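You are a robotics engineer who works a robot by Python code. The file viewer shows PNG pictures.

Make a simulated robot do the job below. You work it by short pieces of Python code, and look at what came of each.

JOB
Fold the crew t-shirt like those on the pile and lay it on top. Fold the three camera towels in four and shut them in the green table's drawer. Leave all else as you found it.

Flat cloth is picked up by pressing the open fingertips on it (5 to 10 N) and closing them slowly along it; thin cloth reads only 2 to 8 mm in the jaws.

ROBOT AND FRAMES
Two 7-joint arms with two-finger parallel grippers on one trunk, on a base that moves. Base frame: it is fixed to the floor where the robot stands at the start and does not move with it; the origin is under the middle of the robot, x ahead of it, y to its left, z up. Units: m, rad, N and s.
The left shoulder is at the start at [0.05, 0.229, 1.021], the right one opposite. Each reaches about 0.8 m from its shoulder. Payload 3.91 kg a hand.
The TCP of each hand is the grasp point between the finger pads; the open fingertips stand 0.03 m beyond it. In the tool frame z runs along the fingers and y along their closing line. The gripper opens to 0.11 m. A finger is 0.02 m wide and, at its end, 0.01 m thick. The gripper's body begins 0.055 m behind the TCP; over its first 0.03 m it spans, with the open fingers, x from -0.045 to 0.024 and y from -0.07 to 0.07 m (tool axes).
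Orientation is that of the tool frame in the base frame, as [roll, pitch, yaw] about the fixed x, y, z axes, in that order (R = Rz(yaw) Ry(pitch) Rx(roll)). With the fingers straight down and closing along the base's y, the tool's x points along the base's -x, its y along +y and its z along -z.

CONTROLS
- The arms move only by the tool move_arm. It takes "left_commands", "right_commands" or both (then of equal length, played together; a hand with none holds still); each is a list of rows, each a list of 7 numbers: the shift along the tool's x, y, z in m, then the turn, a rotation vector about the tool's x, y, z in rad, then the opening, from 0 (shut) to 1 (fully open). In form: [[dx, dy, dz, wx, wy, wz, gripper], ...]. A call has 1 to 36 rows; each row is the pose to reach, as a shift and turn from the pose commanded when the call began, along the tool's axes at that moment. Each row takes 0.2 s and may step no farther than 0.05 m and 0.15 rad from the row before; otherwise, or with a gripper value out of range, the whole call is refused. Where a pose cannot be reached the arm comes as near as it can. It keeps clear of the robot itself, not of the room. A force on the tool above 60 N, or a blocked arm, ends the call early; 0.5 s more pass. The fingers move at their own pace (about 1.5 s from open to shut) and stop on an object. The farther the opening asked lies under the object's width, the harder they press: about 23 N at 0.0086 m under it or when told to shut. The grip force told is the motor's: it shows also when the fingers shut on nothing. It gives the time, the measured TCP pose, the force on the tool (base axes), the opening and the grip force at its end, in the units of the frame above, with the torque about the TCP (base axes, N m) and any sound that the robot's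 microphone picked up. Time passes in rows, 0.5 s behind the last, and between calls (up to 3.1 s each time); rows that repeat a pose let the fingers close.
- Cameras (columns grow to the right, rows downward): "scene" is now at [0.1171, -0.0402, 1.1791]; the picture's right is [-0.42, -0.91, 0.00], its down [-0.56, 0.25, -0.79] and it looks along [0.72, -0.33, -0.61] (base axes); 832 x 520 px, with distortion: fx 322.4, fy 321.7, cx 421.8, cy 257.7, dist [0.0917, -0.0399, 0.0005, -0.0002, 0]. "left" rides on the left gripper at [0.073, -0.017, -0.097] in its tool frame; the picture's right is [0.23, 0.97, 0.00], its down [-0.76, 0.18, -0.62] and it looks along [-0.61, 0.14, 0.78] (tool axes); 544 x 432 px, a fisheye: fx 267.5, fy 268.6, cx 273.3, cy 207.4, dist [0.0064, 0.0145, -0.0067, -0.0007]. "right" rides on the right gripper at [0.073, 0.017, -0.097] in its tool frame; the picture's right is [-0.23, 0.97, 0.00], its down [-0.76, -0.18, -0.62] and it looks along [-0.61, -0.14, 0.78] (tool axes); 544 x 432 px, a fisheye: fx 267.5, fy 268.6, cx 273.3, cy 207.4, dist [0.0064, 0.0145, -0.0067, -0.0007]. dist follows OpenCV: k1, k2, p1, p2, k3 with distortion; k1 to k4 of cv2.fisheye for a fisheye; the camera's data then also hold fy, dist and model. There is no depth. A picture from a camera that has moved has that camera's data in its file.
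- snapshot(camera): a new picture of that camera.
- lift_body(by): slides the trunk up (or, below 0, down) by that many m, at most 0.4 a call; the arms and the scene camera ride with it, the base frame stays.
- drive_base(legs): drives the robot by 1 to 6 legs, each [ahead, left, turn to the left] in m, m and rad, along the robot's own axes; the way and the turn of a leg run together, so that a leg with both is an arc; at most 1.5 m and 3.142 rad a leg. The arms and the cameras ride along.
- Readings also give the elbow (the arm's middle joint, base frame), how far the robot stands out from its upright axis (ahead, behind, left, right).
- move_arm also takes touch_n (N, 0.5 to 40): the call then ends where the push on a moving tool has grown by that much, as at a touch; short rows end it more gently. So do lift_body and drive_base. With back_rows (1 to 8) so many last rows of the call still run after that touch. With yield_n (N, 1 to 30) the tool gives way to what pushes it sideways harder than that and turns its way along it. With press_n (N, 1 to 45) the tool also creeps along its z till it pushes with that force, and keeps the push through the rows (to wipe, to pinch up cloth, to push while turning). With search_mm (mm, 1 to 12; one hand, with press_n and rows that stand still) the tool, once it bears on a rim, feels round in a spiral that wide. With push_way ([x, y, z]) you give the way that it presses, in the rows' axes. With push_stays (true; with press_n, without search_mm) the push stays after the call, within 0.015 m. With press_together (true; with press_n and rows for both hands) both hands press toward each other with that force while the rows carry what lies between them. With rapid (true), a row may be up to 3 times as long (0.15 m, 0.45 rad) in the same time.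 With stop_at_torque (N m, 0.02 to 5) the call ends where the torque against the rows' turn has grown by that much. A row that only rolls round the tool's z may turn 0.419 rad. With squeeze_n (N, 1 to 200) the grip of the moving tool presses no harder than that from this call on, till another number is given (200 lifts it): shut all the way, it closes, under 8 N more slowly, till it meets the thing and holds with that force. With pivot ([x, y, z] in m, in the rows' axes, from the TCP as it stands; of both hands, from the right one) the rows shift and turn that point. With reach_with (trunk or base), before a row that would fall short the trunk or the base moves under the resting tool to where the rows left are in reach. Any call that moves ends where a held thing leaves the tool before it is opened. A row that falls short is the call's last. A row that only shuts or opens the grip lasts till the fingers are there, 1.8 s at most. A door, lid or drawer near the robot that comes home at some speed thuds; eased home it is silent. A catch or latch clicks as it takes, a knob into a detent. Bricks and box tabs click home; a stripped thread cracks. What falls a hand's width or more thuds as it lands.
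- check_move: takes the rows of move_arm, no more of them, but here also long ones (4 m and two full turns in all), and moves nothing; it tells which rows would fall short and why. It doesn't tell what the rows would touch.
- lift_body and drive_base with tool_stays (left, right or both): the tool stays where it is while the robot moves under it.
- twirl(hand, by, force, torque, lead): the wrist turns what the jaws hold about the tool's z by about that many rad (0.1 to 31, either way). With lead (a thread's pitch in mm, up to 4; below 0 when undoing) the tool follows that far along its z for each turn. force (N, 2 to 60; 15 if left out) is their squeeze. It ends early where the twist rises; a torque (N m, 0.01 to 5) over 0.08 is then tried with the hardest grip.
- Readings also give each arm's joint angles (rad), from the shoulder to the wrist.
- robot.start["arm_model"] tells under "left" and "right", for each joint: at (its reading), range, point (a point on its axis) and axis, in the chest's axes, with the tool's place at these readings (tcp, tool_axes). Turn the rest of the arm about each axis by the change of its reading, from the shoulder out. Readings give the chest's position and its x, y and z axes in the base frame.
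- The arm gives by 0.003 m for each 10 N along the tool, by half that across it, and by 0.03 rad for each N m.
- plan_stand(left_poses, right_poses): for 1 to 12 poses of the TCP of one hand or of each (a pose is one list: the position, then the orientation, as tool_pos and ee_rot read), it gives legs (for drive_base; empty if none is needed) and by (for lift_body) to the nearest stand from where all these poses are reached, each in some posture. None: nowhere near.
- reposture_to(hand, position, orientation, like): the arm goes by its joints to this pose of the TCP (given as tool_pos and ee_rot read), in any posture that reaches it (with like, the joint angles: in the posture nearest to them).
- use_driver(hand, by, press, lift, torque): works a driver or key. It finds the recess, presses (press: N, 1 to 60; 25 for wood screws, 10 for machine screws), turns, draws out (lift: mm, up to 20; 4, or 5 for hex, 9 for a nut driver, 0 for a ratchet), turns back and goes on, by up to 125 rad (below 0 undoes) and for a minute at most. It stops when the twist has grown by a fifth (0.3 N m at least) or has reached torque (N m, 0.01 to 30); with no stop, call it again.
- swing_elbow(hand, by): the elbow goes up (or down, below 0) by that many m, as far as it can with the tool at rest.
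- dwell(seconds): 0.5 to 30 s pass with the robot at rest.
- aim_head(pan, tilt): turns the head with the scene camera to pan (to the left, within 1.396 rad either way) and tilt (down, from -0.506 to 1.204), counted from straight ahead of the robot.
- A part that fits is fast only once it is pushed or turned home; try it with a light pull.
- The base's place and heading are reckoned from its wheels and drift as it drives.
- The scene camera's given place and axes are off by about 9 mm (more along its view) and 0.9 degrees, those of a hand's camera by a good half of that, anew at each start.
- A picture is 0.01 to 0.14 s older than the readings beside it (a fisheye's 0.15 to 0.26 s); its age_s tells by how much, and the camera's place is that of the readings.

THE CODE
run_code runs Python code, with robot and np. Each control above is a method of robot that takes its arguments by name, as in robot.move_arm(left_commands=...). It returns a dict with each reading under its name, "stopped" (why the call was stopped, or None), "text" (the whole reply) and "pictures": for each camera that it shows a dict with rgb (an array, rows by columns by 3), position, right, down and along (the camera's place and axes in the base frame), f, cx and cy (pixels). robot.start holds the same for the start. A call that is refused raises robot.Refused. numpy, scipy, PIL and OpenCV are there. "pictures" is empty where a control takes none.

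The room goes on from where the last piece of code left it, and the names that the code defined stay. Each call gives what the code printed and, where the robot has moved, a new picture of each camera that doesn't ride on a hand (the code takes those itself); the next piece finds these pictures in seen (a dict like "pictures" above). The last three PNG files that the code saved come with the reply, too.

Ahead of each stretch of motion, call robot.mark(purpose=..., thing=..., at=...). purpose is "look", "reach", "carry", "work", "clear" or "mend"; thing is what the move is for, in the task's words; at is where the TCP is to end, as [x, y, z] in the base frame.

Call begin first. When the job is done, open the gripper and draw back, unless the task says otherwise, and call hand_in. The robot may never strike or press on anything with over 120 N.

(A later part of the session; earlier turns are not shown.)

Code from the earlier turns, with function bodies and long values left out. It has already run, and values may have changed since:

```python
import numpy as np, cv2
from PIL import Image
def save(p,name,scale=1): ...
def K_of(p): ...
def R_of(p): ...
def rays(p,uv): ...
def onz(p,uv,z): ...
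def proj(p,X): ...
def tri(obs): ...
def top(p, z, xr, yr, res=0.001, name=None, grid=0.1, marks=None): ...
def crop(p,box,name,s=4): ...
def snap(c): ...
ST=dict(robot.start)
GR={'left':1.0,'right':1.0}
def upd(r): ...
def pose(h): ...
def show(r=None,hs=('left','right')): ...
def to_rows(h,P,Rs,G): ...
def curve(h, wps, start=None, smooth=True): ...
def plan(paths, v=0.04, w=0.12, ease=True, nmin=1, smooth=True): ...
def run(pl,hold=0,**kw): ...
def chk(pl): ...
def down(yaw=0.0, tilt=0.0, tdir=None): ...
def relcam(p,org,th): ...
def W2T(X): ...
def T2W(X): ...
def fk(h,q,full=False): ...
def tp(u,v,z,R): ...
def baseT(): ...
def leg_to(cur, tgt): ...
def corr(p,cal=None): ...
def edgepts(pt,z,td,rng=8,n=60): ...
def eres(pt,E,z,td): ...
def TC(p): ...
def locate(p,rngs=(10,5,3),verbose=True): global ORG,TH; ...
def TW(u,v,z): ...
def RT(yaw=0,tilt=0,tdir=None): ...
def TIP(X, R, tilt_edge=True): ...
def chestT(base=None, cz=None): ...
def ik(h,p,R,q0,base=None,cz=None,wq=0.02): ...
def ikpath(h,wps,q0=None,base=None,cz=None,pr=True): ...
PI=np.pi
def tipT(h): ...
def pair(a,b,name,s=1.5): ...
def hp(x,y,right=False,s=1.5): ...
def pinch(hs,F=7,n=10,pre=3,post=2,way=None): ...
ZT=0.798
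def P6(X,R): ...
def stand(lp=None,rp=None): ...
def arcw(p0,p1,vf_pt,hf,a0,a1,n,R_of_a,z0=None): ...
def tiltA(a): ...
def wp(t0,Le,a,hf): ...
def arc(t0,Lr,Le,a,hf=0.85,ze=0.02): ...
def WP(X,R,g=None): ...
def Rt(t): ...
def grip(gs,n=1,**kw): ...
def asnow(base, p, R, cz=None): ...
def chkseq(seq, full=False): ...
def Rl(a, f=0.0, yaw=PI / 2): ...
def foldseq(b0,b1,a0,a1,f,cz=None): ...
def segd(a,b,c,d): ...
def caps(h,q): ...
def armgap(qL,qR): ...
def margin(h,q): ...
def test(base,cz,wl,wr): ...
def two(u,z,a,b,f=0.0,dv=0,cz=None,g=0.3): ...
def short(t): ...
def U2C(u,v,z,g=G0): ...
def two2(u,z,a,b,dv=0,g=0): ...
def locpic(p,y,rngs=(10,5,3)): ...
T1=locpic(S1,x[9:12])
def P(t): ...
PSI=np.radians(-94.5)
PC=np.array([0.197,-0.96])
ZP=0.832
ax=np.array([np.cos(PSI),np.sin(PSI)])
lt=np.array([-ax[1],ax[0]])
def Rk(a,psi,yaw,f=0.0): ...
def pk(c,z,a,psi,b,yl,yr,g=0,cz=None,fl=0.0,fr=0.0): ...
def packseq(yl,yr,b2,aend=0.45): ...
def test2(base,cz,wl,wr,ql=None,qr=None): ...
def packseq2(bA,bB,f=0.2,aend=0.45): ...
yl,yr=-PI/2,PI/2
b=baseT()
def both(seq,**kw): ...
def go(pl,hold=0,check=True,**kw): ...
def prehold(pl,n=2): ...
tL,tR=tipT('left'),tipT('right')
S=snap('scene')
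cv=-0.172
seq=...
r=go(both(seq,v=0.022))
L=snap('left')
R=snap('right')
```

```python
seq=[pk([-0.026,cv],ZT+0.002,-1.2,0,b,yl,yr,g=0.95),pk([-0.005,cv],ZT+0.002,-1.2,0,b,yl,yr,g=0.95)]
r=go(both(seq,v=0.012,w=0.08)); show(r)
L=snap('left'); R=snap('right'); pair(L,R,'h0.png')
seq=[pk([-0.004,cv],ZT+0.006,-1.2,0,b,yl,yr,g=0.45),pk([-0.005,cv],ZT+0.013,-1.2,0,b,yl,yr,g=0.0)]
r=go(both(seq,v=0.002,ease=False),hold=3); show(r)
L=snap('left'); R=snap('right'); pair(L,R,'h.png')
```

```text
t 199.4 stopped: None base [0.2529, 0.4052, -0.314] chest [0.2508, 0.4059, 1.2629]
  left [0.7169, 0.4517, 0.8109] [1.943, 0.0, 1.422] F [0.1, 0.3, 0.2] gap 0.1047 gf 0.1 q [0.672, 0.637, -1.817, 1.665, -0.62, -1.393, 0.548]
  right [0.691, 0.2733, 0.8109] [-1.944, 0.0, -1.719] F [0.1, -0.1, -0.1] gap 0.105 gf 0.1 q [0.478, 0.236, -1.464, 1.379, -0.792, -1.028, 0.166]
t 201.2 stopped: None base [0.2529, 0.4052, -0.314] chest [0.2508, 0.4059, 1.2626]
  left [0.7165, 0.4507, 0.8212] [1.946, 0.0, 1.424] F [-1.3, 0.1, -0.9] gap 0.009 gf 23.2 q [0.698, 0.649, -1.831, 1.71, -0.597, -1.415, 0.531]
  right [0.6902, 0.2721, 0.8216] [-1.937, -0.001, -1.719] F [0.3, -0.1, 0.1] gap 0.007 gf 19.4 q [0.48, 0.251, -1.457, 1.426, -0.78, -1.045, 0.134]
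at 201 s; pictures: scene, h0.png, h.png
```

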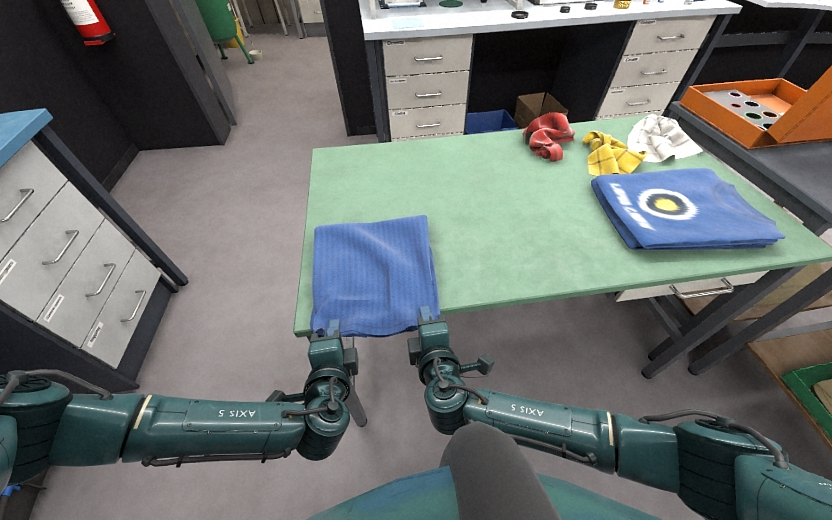

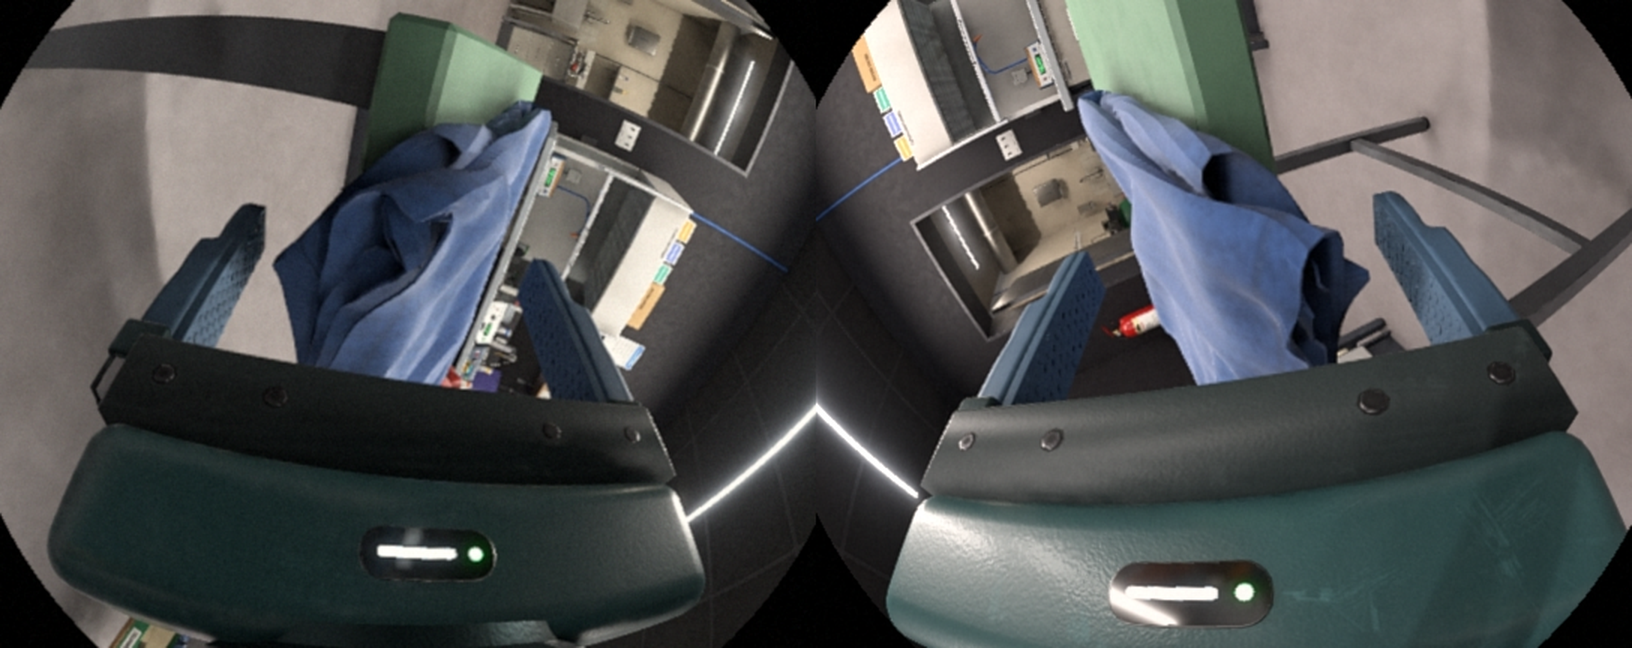

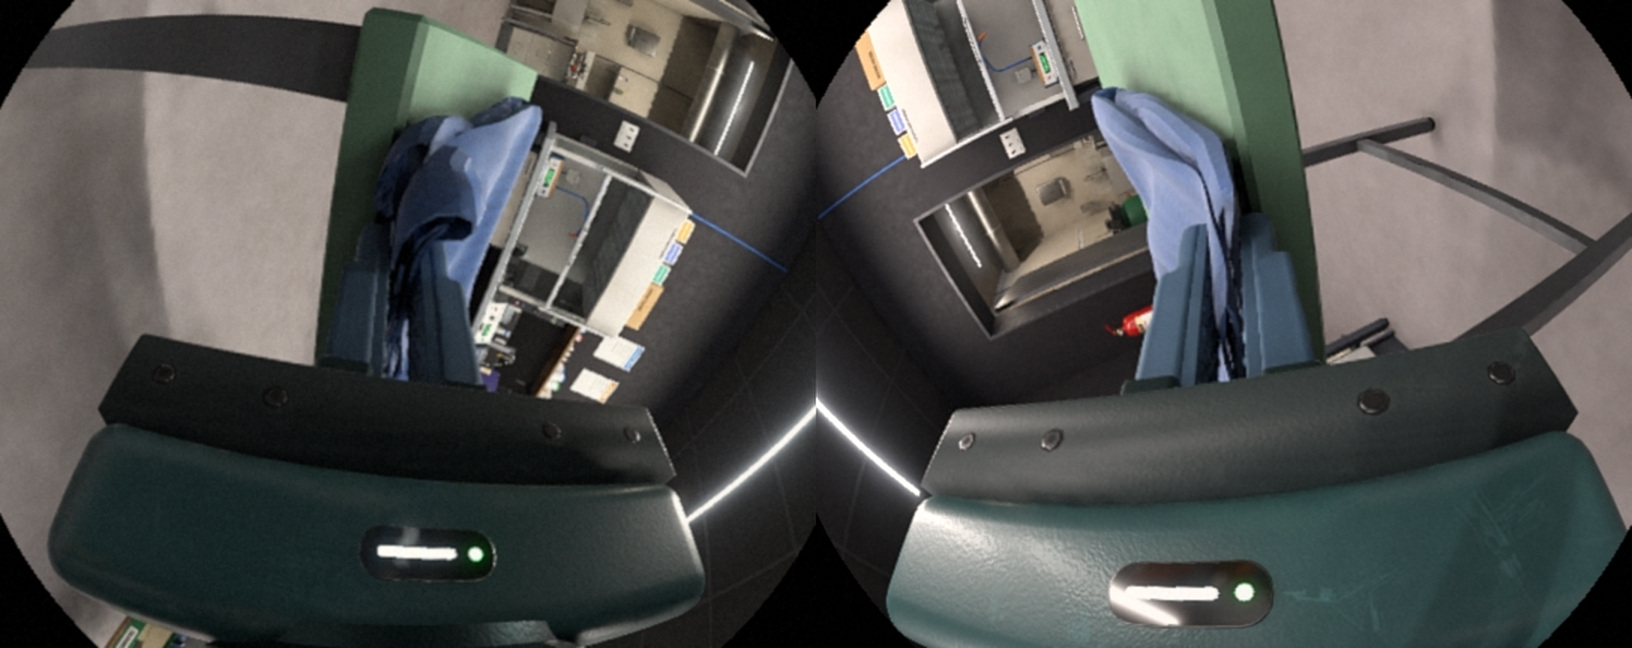

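```python
f=0.2
def lay(s_,z,a,bb,ff=f): return pk(PC+s_*ax,ZP+z,a,PSI,bb,yl,yr,fl=-ff,fr=-ff)
for bA,bB in [((-0.27,-0.64,-35),(-0.25,-0.88,-35)),((-0.27,-0.68,-35),(-0.25,-0.88,-35))]:
    A_=[bA[0],bA[1],np.radians(bA[2])]; B_=[bB[0],bB[1],np.radians(bB[2])]
    seq=[pk([0.03,cv],ZT+0.09,-0.9,0,b,yl,yr),pk([0.10,cv],ZT+0.21,-0.5,0,b,yl,yr),pk([0.10,cv],ZT+0.32,-0.15,np.radians(-15),b,yl,yr),
         lay(-0.175,0.33,0.1,A_),lay(-0.155,0.265,0.15,A_),lay(-0.075,0.19,0.25,A_),lay(-0.075,0.19,0.25,B_),lay(0.135,0.03,0.5,B_),lay(0.21,0.05,0,B_)]
    t=chkseq(seq); print(bA,short(t))
    if t.startswith('every'): break
if t.startswith('every'):
    robot.mark(purpose='carry',thing='folded crew t-shirt to the pile',at=list(lay(0.135,0.03,0.5,B_)[2][0]))
    s4=seq[3]; w4=(b,None,(*asnow(A_,*s4[2][:2]),0),(*asnow(A_,*s4[3][:2]),0))
    r=go(both(seq[:3]+[w4],v=0.03,w=0.1)); show(r); print(tipT('left'),tipT('right'))
    pair(snap('left'),snap('right'),'h.png')
```

```text
(-0.27, -0.64, -35) every row is in reach
t 206.7 stopped: None base [0.2529, 0.4052, -0.314] chest [0.2509, 0.4059, 1.2624]
  left [0.8338, 0.4234, 1.1923] [-3.042, -0.206, 0.202] F [-0.5, 0.3, -0.4] gap 0.0075 gf 23.4 q [1.766, 0.548, -1.504, 1.398, 1.482, -1.82, -1.794]
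  right [0.6604, 0.3833, 1.1914] [3.039, 0.199, -2.937] F [0.3, -0.1, -0.7] gap 0.0067 gf 18.5 q [1.58, 0.003, -1.215, 1.592, 1.463, -1.738, 1.03]
[ 0.09139749 -0.08732589  1.16307981] [-0.07448152 -0.15240398  1.16214668]
at 207 s; pictures: scene, h.png
```

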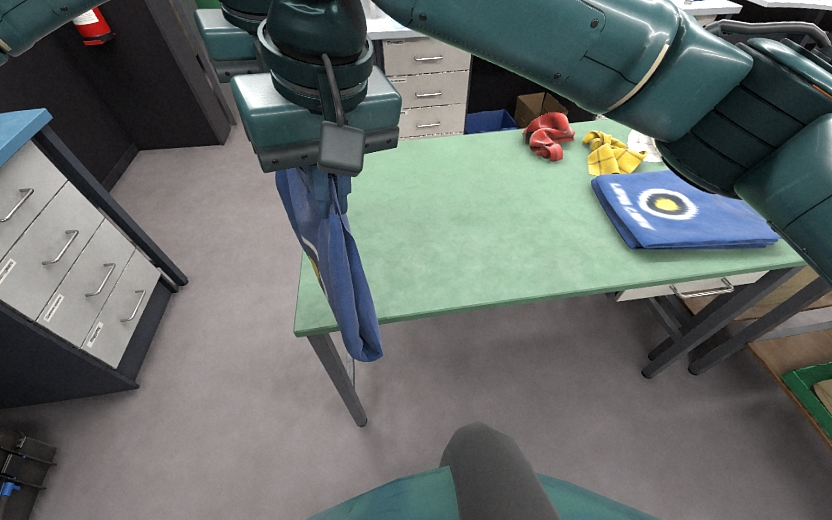

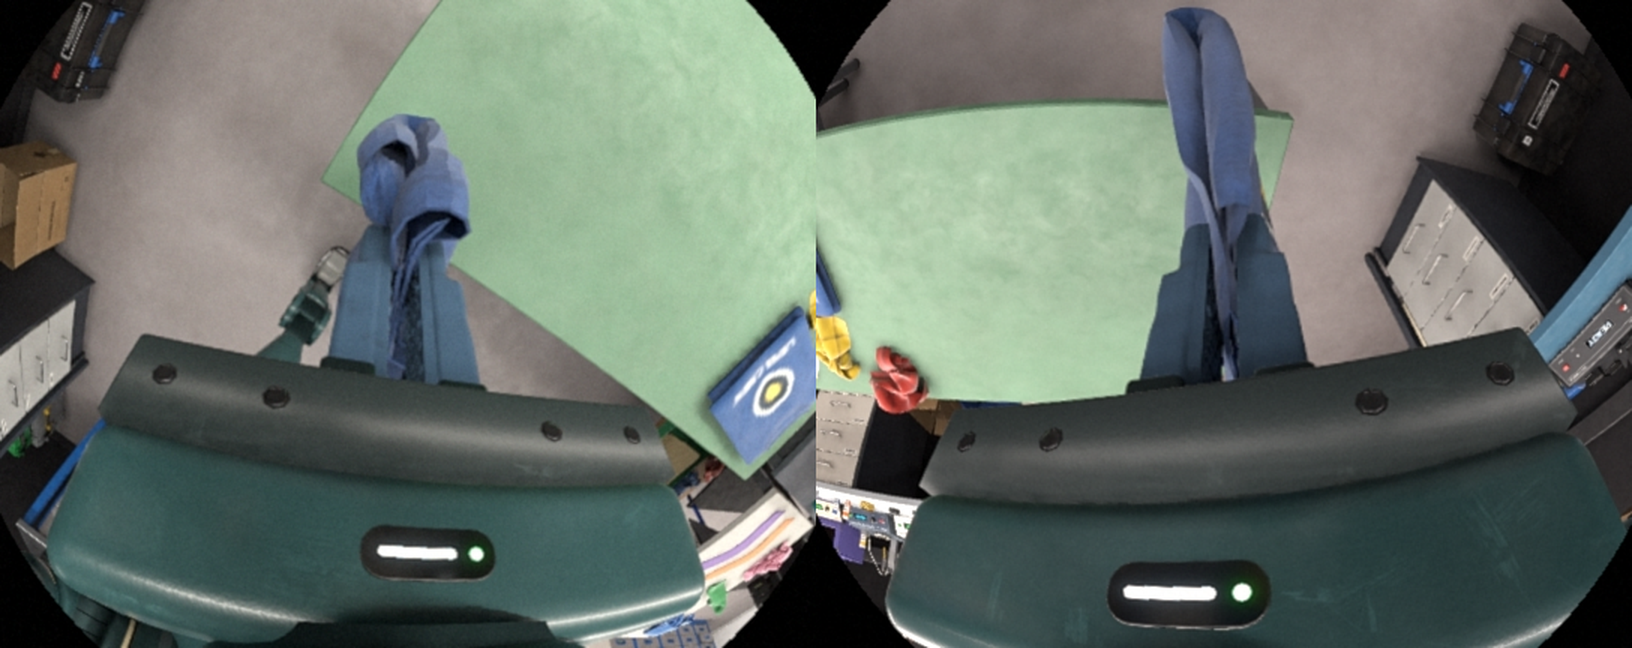

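```python
r=upd(robot.drive_base(legs=[leg_to(baseT(),A_)])); show(r)
S=snap('scene'); locate(S,(14,8,4,3)); print(tipT('left'),tipT('right'),'aim',[W2T(w[0]+0.03*w[1].apply([0,0,1])).round(3) for w in lay(-0.175,0.33,0.1,A_)[2:]])
L=snap('left'); R=snap('right'); pair(L,R,'h.png')
a=top(TC(S),ZP,(-0.05,0.45),(-1.25,-0.7),0.0008,grid=0.05); b_=top(TC(R),ZP,(-0.05,0.45),(-1.25,-0.7),0.0008,grid=0.05); Image.fromarray(np.hstack([a,b_])).save('t.png')
```

```text
t 213.4 stopped: None base [0.3945, -0.0674, -0.798] chest [0.3943, -0.0674, 1.2624]
  left [0.9197, -0.321, 1.1924] [-3.042, -0.208, -0.274] F [0.0, 0.0, -0.3] gap 0.0075 gf 23.4 q [1.766, 0.548, -1.504, 1.398, 1.48, -1.82, -1.792]
  right [0.7472, -0.276, 1.191] [3.039, 0.197, 2.862] F [0.3, -0.4, -0.8] gap 0.0067 gf 18.3 q [1.578, 0.002, -1.215, 1.592, 1.463, -1.738, 1.035]
edges [0, 30, 41, 33] res 0.25 baseT [-0.276 -0.642 -0.651] -> [-0.271 -0.641 -0.636]
[ 0.29457975 -0.80420512  1.16319208] [ 0.11677383 -0.78761515  1.16173494] aim [array([ 0.3  , -0.793,  1.162]), array([ 0.121, -0.778,  1.162])]
at 214 s; pictures: scene, h.png, t.png
```

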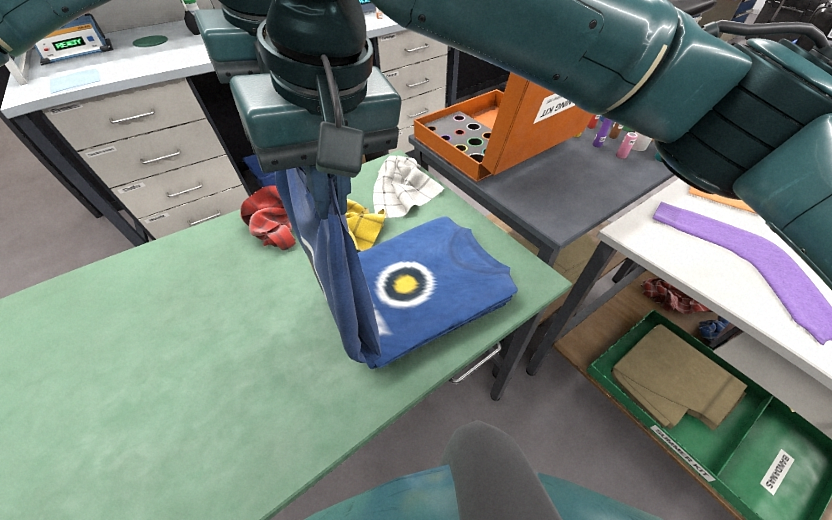

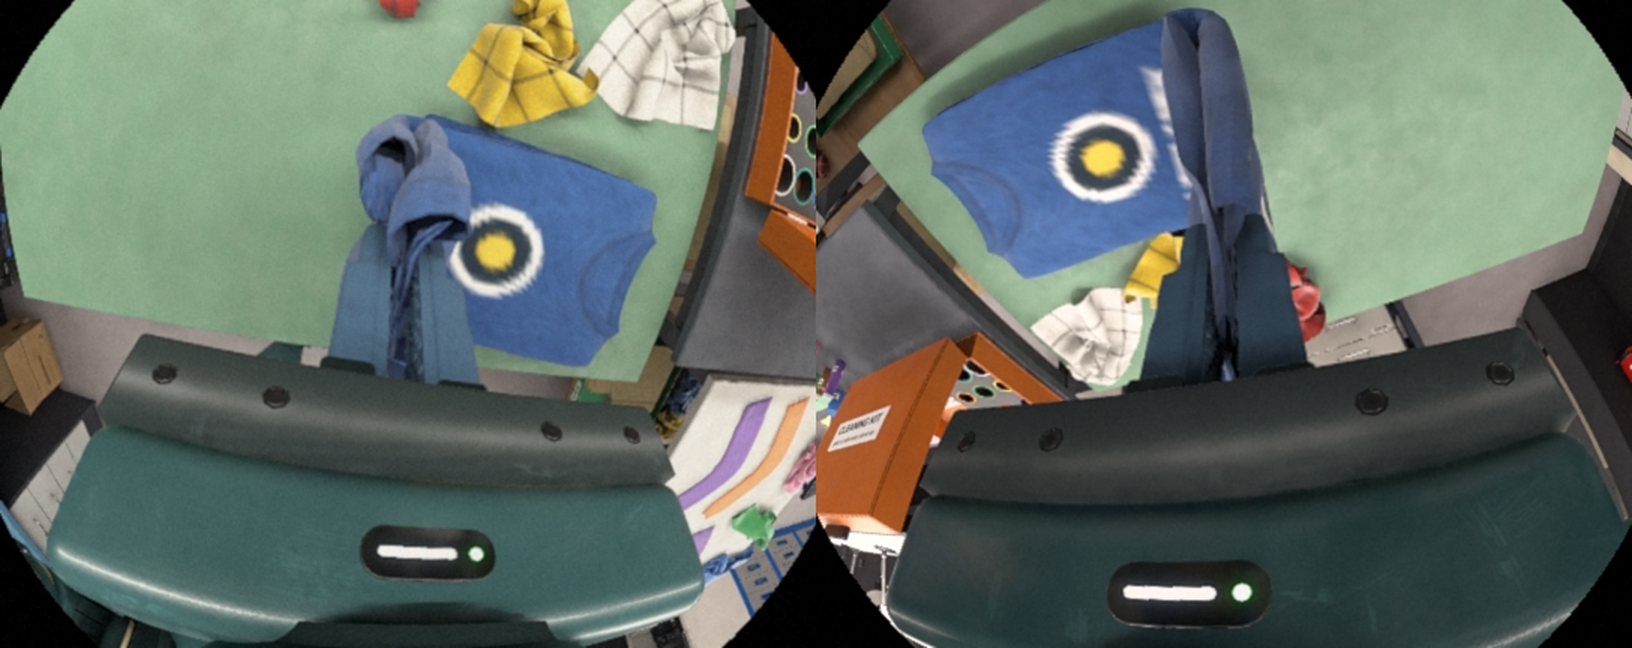

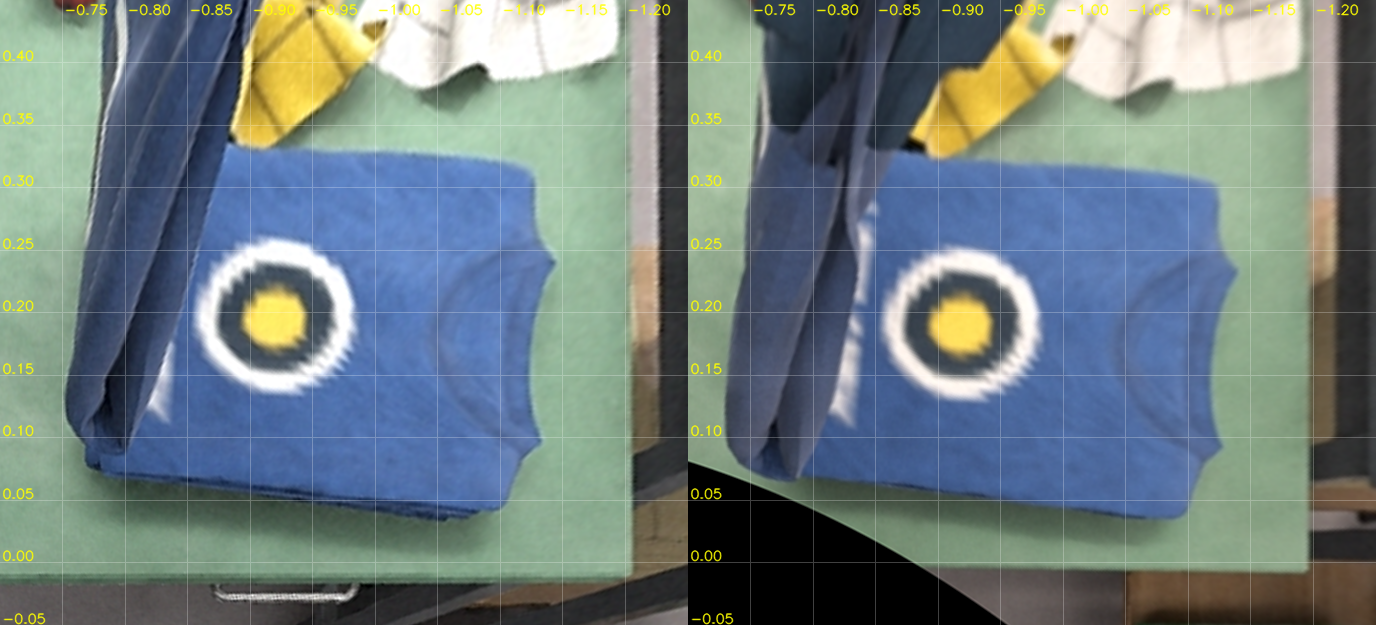

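```python
PC=np.array([0.19,-0.958]); HW=0.089; b=baseT()
print(tri([(TC(S),(370,364)),(TC(R),hp(1190,9,1))]))
seq=[lay(-0.162,0.295,0.1,b),lay(-0.14,0.272,0.15,b),lay(-0.105,0.245,0.2,b),lay(-0.078,0.22,0.25,b)]
r=go(both(seq,v=0.018)); show(r)
S=snap('scene'); R=snap('right'); a=top(TC(S),ZP,(-0.05,0.45),(-1.25,-0.7),0.0008,grid=0.05); b_=top(TC(R),ZP,(-0.05,0.45),(-1.25,-0.7),0.0008,grid=0.05); Image.fromarray(np.hstack([a,b_])).save('t.png')
B_=[-0.26,-0.88,b[2]]
r=upd(robot.drive_base(legs=[leg_to(b,B_)],tool_stays='both')); show(r)
S=snap('scene'); locate(S); print(tipT('left'),tipT('right'))
L=snap('left'); R=snap('right'); pair(L,R,'h.png')
```

```text
(array([ 0.06375203, -0.76428842,  0.88368903]), [0.0022945605785942118, 0.0022945605785939034])
t 218.8 stopped: None base [0.3945, -0.0677, -0.798] chest [0.3941, -0.0687, 1.2623]
  left [0.8955, -0.4073, 1.0796] [-2.887, -0.196, -0.293] F [0.1, 0.4, -0.2] gap 0.0075 gf 23.2 q [1.587, 0.166, -1.613, 0.956, 1.349, -1.74, -1.843]
  right [0.7226, -0.3645, 1.08] [2.89, 0.194, 2.85] F [0.1, -0.2, -0.4] gap 0.0067 gf 18.3 q [1.3, 0.318, -1.25, 1.707, 1.374, -1.517, 0.792]
t 224.9 stopped: None base [0.365, -0.3056, -0.795] chest [0.3671, -0.3063, 1.2618]
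  left [0.8954, -0.4061, 1.08] [-2.885, -0.19, -0.29] F [0.3, 0.0, -0.2] gap 0.0075 gf 22.9 q [1.618, 0.983, -1.634, 1.911, 1.367, -1.768, -1.705]
  right [0.723, -0.3637, 1.0798] [2.883, 0.195, 2.852] F [0.1, -0.3, -0.6] gap 0.0067 gf 18.5 q [1.312, -0.248, -1.389, 1.628, 1.208, -1.522, 1.281]
edges [0, 11, 25, 13] res 0.26 baseT [-0.262 -0.881 -0.633] -> [-0.261 -0.881 -0.637]
[ 0.28517175 -0.88984849  1.05150439] [ 0.10839052 -0.87506525  1.05134714]
at 225 s; pictures: scene, t.png, h.png
```

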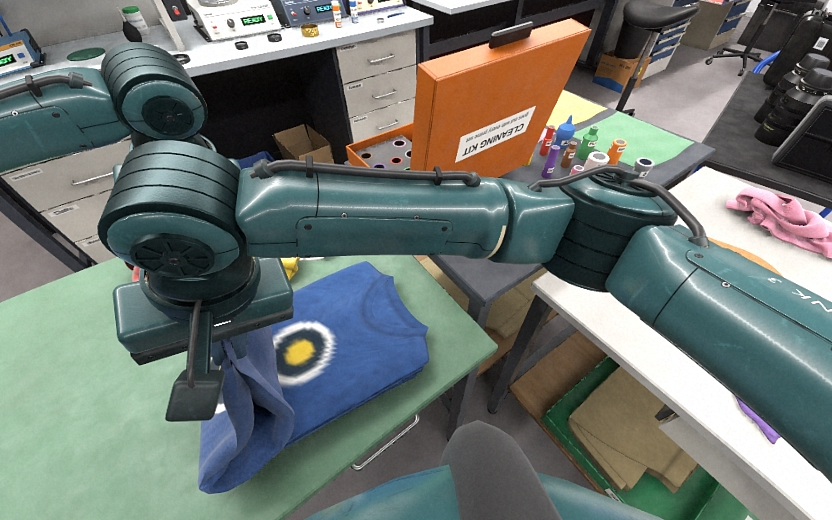

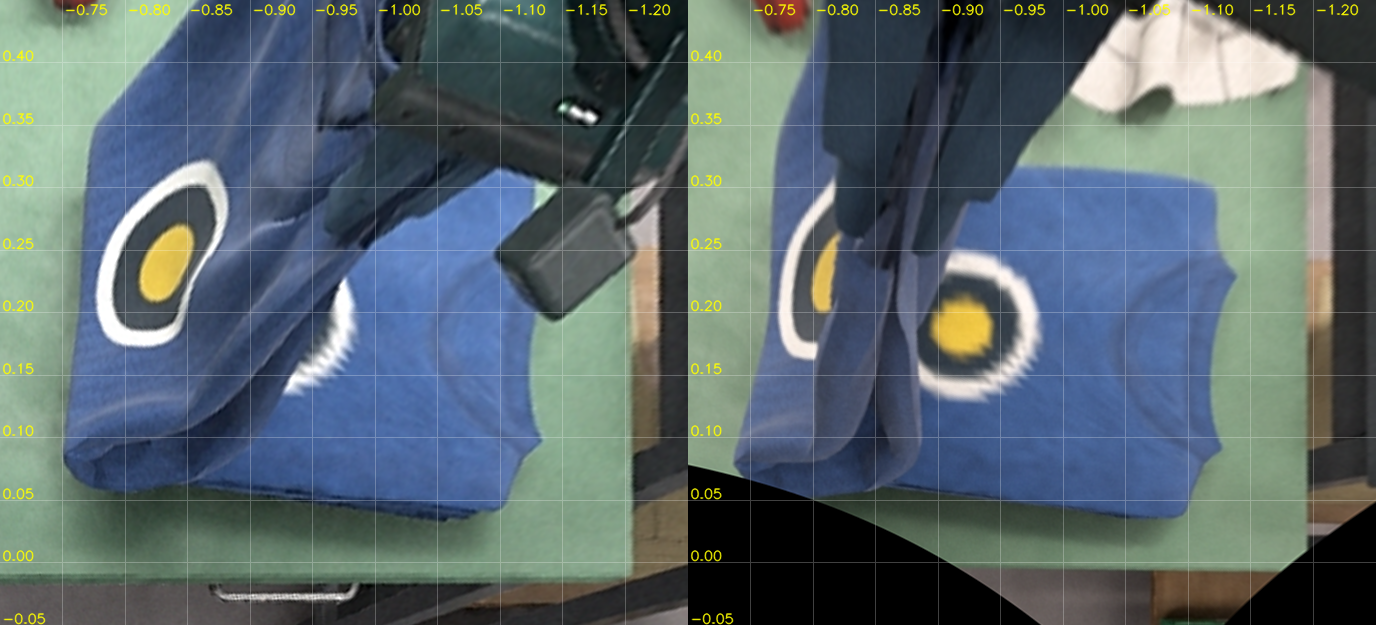

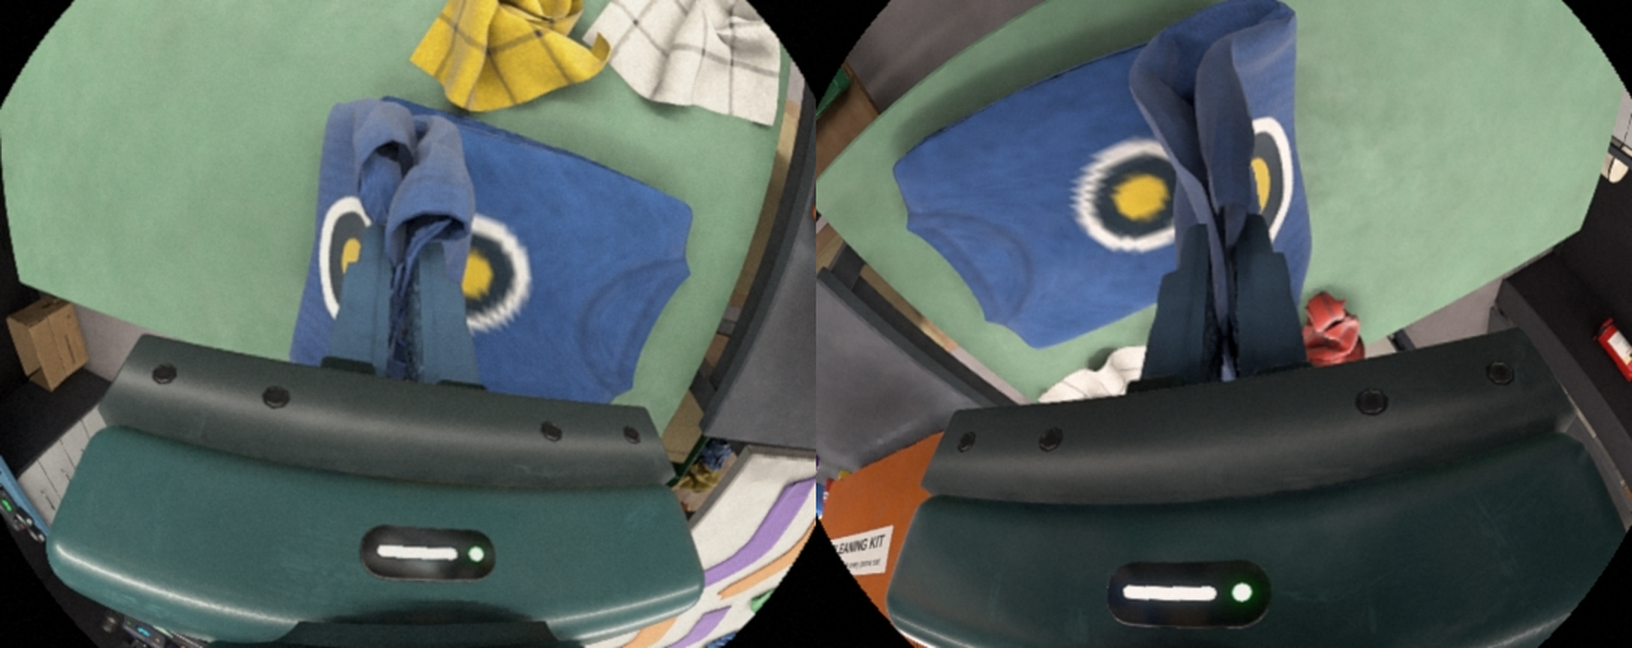

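```python
S7=TC(S); b=baseT()
lidA,e=tri([(T1,(577,93.5)),(S7,(417,64.5))]); lidB,e2=tri([(T1,(584,98)),(S7,(434,80))]); print(lidA,e,lidB,e2)
lid0=np.array([0.36,-1.275,0.88])
seq=[lay(-0.02,0.18,0.32,b),lay(0.05,0.115,0.42,b),lay(0.10,0.06,0.5,b),lay(0.122,0.032,0.55,b)]
post=[lay(0.15,0.033,0.3,b),lay(0.19,0.04,0.0,b)]
q=np.array(ST['left_joint angles']); cp,cR=chestT()
for s_ in seq+post:
    q,e,_=ik('left',s_[2][0],s_[2][1],q)
    print(round(e,3),[round(segd(W2T(cp+cR.apply(a)),W2T(cp+cR.apply(b_)),lid0,lidB)-rr,3) for a,b_,rr in caps('left',q)])
print(chk(both(seq+post,v=0.02)))
```

```text
[ 0.29327173 -1.26357761  1.20651806] [0.0018009823552684713, 0.0018009823552683794] [ 0.23355674 -1.24589392  1.20836903] [0.001624921644247593, 0.001624921644247299]
0.0 [np.float64(0.472), np.float64(0.187), np.float64(0.187), np.float64(0.198), np.float64(0.264), np.float64(0.238)]
0.0 [np.float64(0.373), np.float64(0.104), np.float64(0.104), np.float64(0.136), np.float64(0.196), np.float64(0.16)]
0.0 [np.float64(0.301), np.float64(0.06), np.float64(0.06), np.float64(0.103), np.float64(0.154), np.float64(0.104)]
0.0 [np.float64(0.27), np.float64(0.046), np.float64(0.046), np.float64(0.097), np.float64(0.14), np.float64(0.077)]
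0.0 [np.float64(0.293), np.float64(0.054), np.float64(0.054), np.float64(0.085), np.float64(0.131), np.float64(0.081)]
0.0 [np.float64(0.32), np.float64(0.068), np.float64(0.068), np.float64(0.07), np.float64(0.116), np.float64(0.084)]
every row is in reach
at 228 s; pictures: scene
```

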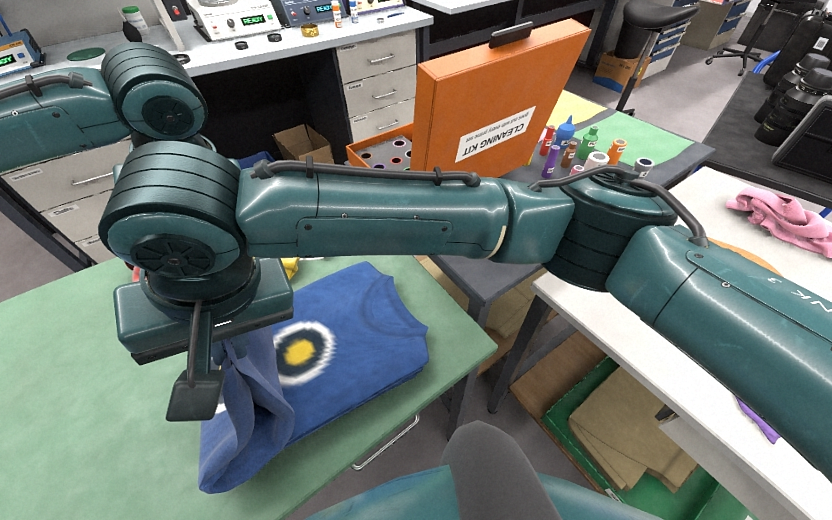

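```python
seq=[lay(-0.02,0.18,0.32,b),lay(0.05,0.115,0.4,b),lay(0.10,0.06,0.45,b),lay(0.122,0.032,0.48,b)]
r=go(both(seq,v=0.02)); show(r); print(tipT('left'),tipT('right'))
S=snap('scene'); L=snap('left'); R=snap('right'); pair(L,R,'h.png')
top(TC(S),ZP+0.02,(-0.05,0.45),(-1.25,-0.7),0.0006,'t.png',grid=0.05)
```

```text
t 232.6 stopped: None base [0.365, -0.3056, -0.795] chest [0.3669, -0.3061, 1.2614]
  left [0.8468, -0.6031, 0.8912] [-2.655, -0.18, -0.332] F [0.3, 1.0, 0.5] gap 0.0075 gf 22.9 q [1.265, 0.035, -1.77, 0.757, 1.192, -1.623, -1.82]
  right [0.6739, -0.5623, 0.8905] [2.653, 0.182, 2.813] F [0.3, 0.4, 0.1] gap 0.0067 gf 19.0 q [0.941, 0.386, -1.428, 1.614, 1.267, -1.045, 0.613]
[ 0.26884852 -1.08587323  0.86511049] [ 0.09169331 -1.07272222  0.86444769]
at 233 s; pictures: scene, h.png, t.png
```

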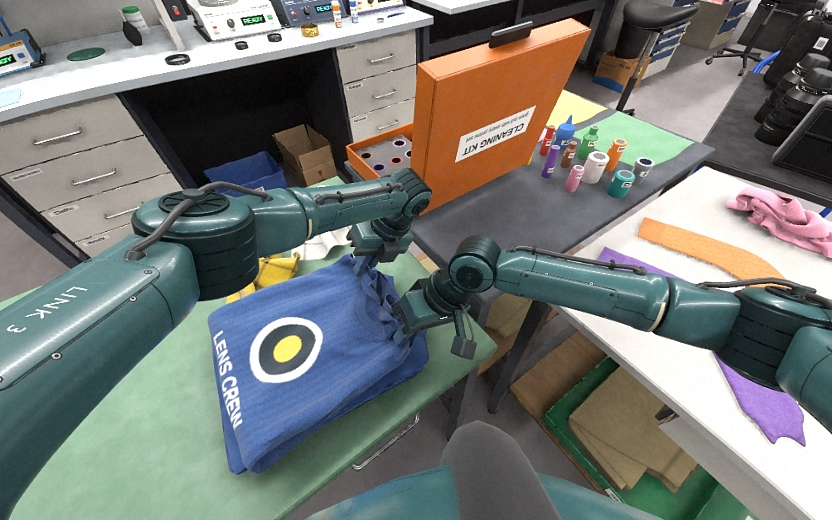

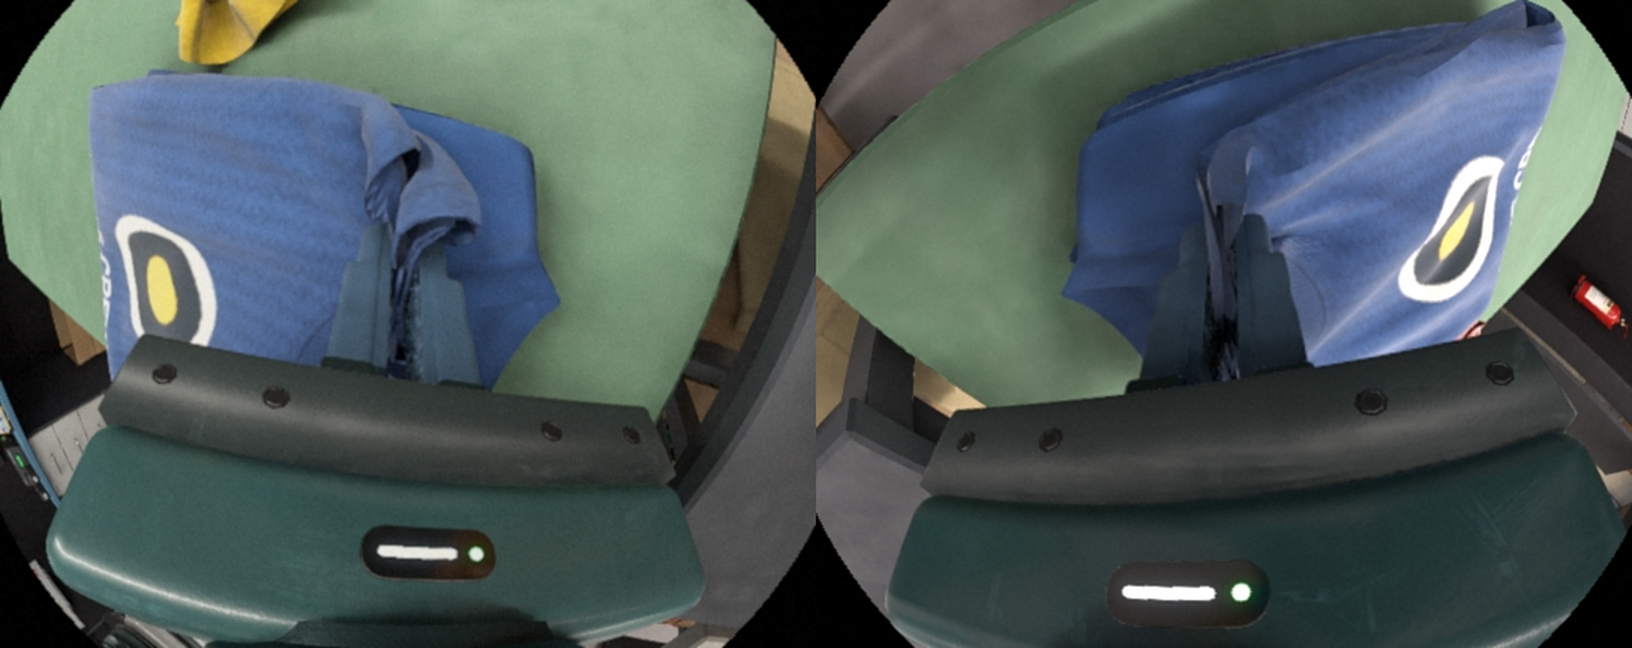

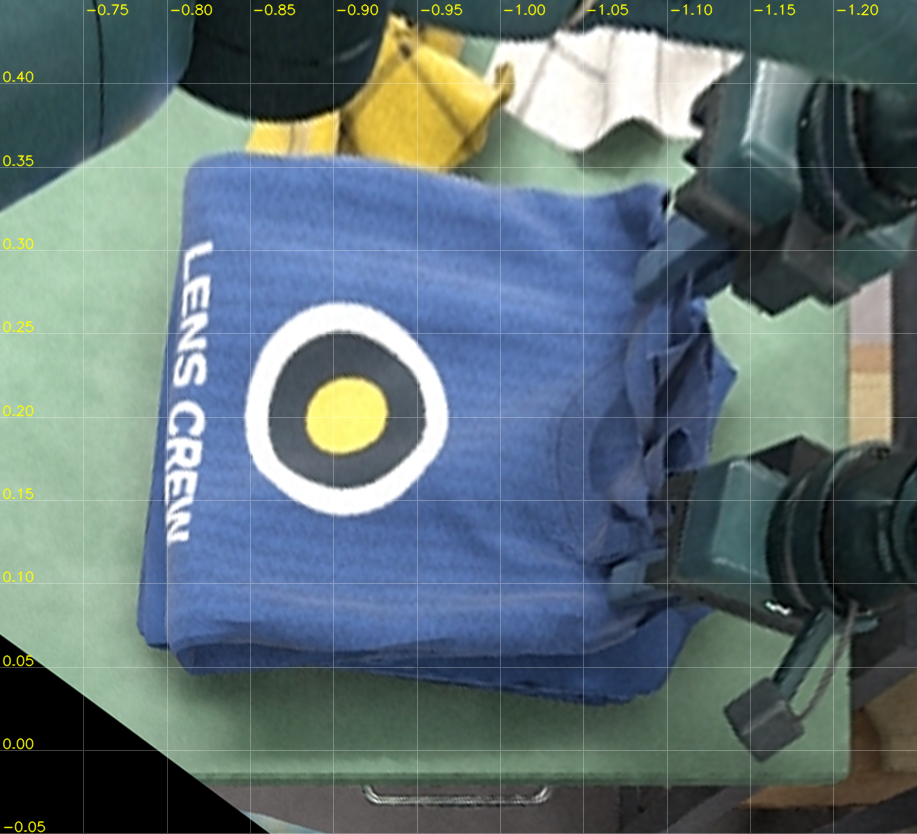

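```python
robot.mark(purpose='clear',thing='crew t-shirt on the pile',at=list(lay(0.2,0.07,0,b)[2][0]))
def layg(s_,z,a,g,dl=0.0):
    t_=pk(PC+s_*ax+dl*lt,ZP+z,a,PSI,b,yl,yr,g=g,fl=-f,fr=-f); return t_
HW=0.093
r=go(both([layg(0.124,0.029,0.48,0,-0.004)],v=0.005))
r=grip({'left':0.3,'right':0.3})
r=go(both([layg(0.145,0.031,0.25,0.3,-0.004),layg(0.175,0.031,0.05,0.3,-0.004),layg(0.198,0.036,-0.05,0.3,-0.004),layg(0.205,0.075,-0.15,0.3,-0.004)],v=0.014)); show(r)
S=snap('scene'); L=snap('left'); R=snap('right'); pair(L,R,'h.png')
top(TC(S),ZP+0.02,(-0.05,0.45),(-1.25,-0.7),0.0006,'t.png',grid=0.05)
```

```text
t 236.6 stopped: None base [0.365, -0.3056, -0.795] chest [0.3671, -0.3061, 1.2624]
  left [0.8317, -0.6675, 0.9356] [2.99, -0.199, -0.204] F [0.6, 0.1, -0.1] gap 0.0325 gf 0.0 q [1.302, 0.298, -1.599, 1.185, 1.173, -1.215, -1.602]
  right [0.6505, -0.6233, 0.936] [-2.983, 0.192, 2.93] F [-0.2, -0.2, 0.0] gap 0.0328 gf 0.0 q [1.183, 0.326, -1.595, 1.77, 0.932, -1.504, 0.913]
at 237 s; pictures: scene, h.png, t.png
```

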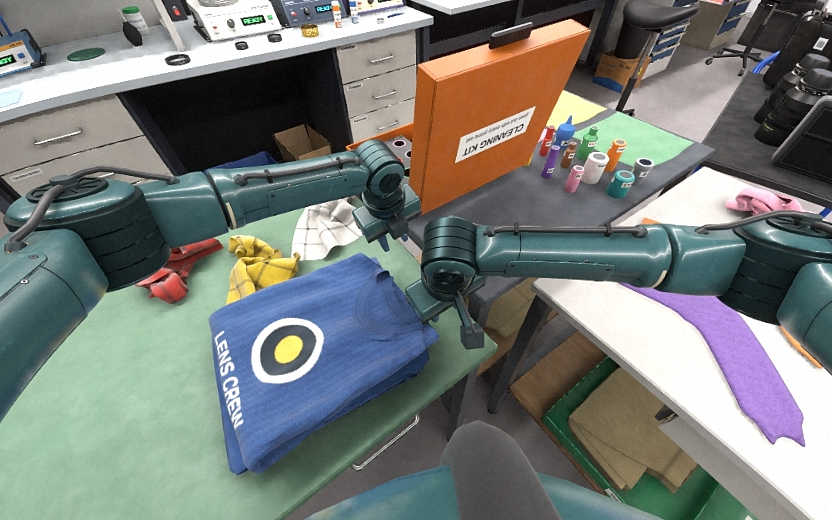

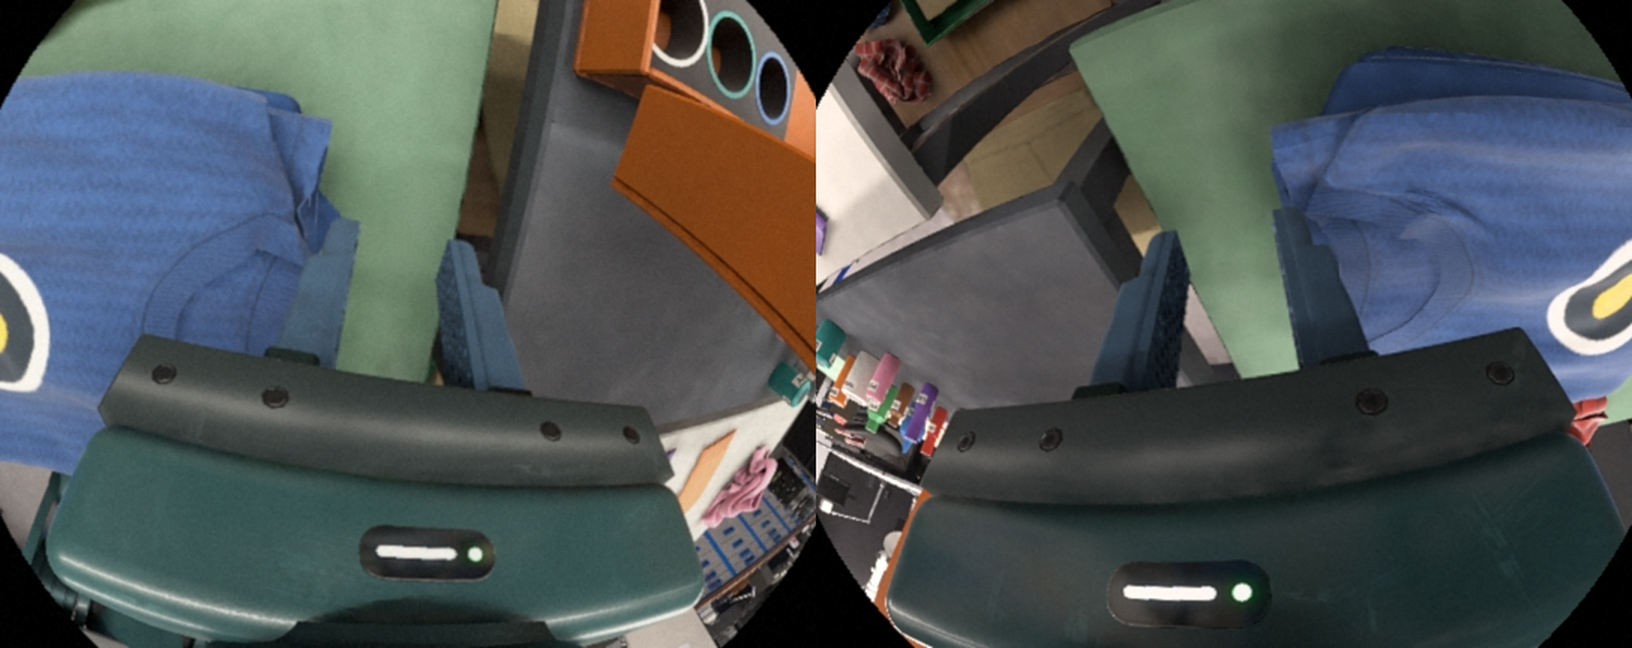

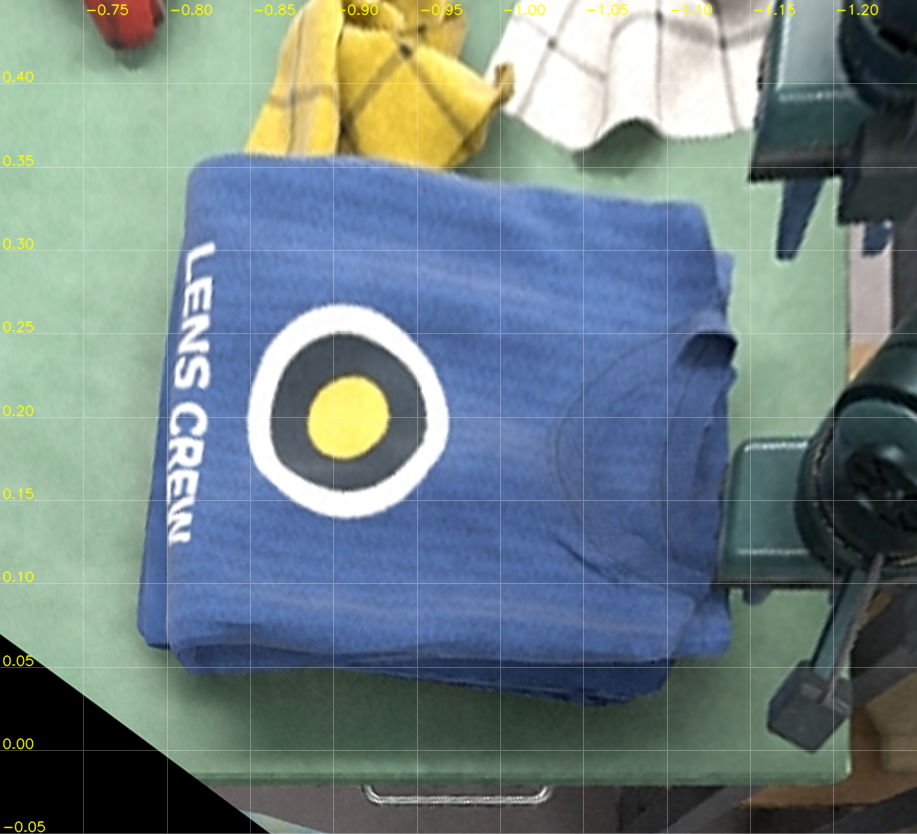

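```python
robot.mark(purpose='reach',thing='camera towels',at=list(T2W([0.42,-0.92,ZT+0.22])))
Rcf=RT(PI,0.45,0)
pl=plan({'left':[WP([0.29,-1.08,ZT+0.18],pose('left')[1],0.3),WP([0.42,-0.92,ZT+0.2],Rcf,0.3)],'right':[WP([0.04,-1.17,ZT+0.17],pose('right')[1],0.3),WP([-0.08,-1.3,ZT+0.2],RT(-0.6),0.3)]},v=0.035)
r=go(pl); show(r)
S=snap('scene'); locate(S); L=snap('left'); save(L,'l.png',2.5); crop(S,(100,170,420,330),'c.png',5)
S8=TC(S); L8=TC(L)
top(L8,ZT+0.015,(0.3,0.75),(-1.28,-0.65),0.00045,'t.png',grid=0.05)
```

```text
t 239.4 stopped: None base [0.365, -0.3056, -0.795] chest [0.3672, -0.3061, 1.262]
  left [1.0186, -0.4483, 1.0246] [3.138, -0.45, -0.159] F [0.3, -0.2, 0.0] gap 0.0325 gf 0.2 q [1.487, 0.974, -1.66, 1.597, 1.073, -1.292, -1.78]
  right [0.4775, -0.7486, 1.0279] [3.142, 0.0, 2.386] F [-0.2, -0.2, 0.1] gap 0.0328 gf 0.1 q [1.237, 1.005, -1.328, 2.072, 1.398, -1.62, 1.004]
edges [0, 23, 49, 19] res 0.25 baseT [-0.261 -0.881 -0.637] -> [-0.261 -0.88  -0.637]
at 239 s; pictures: scene, l.png, c.png, t.png
```

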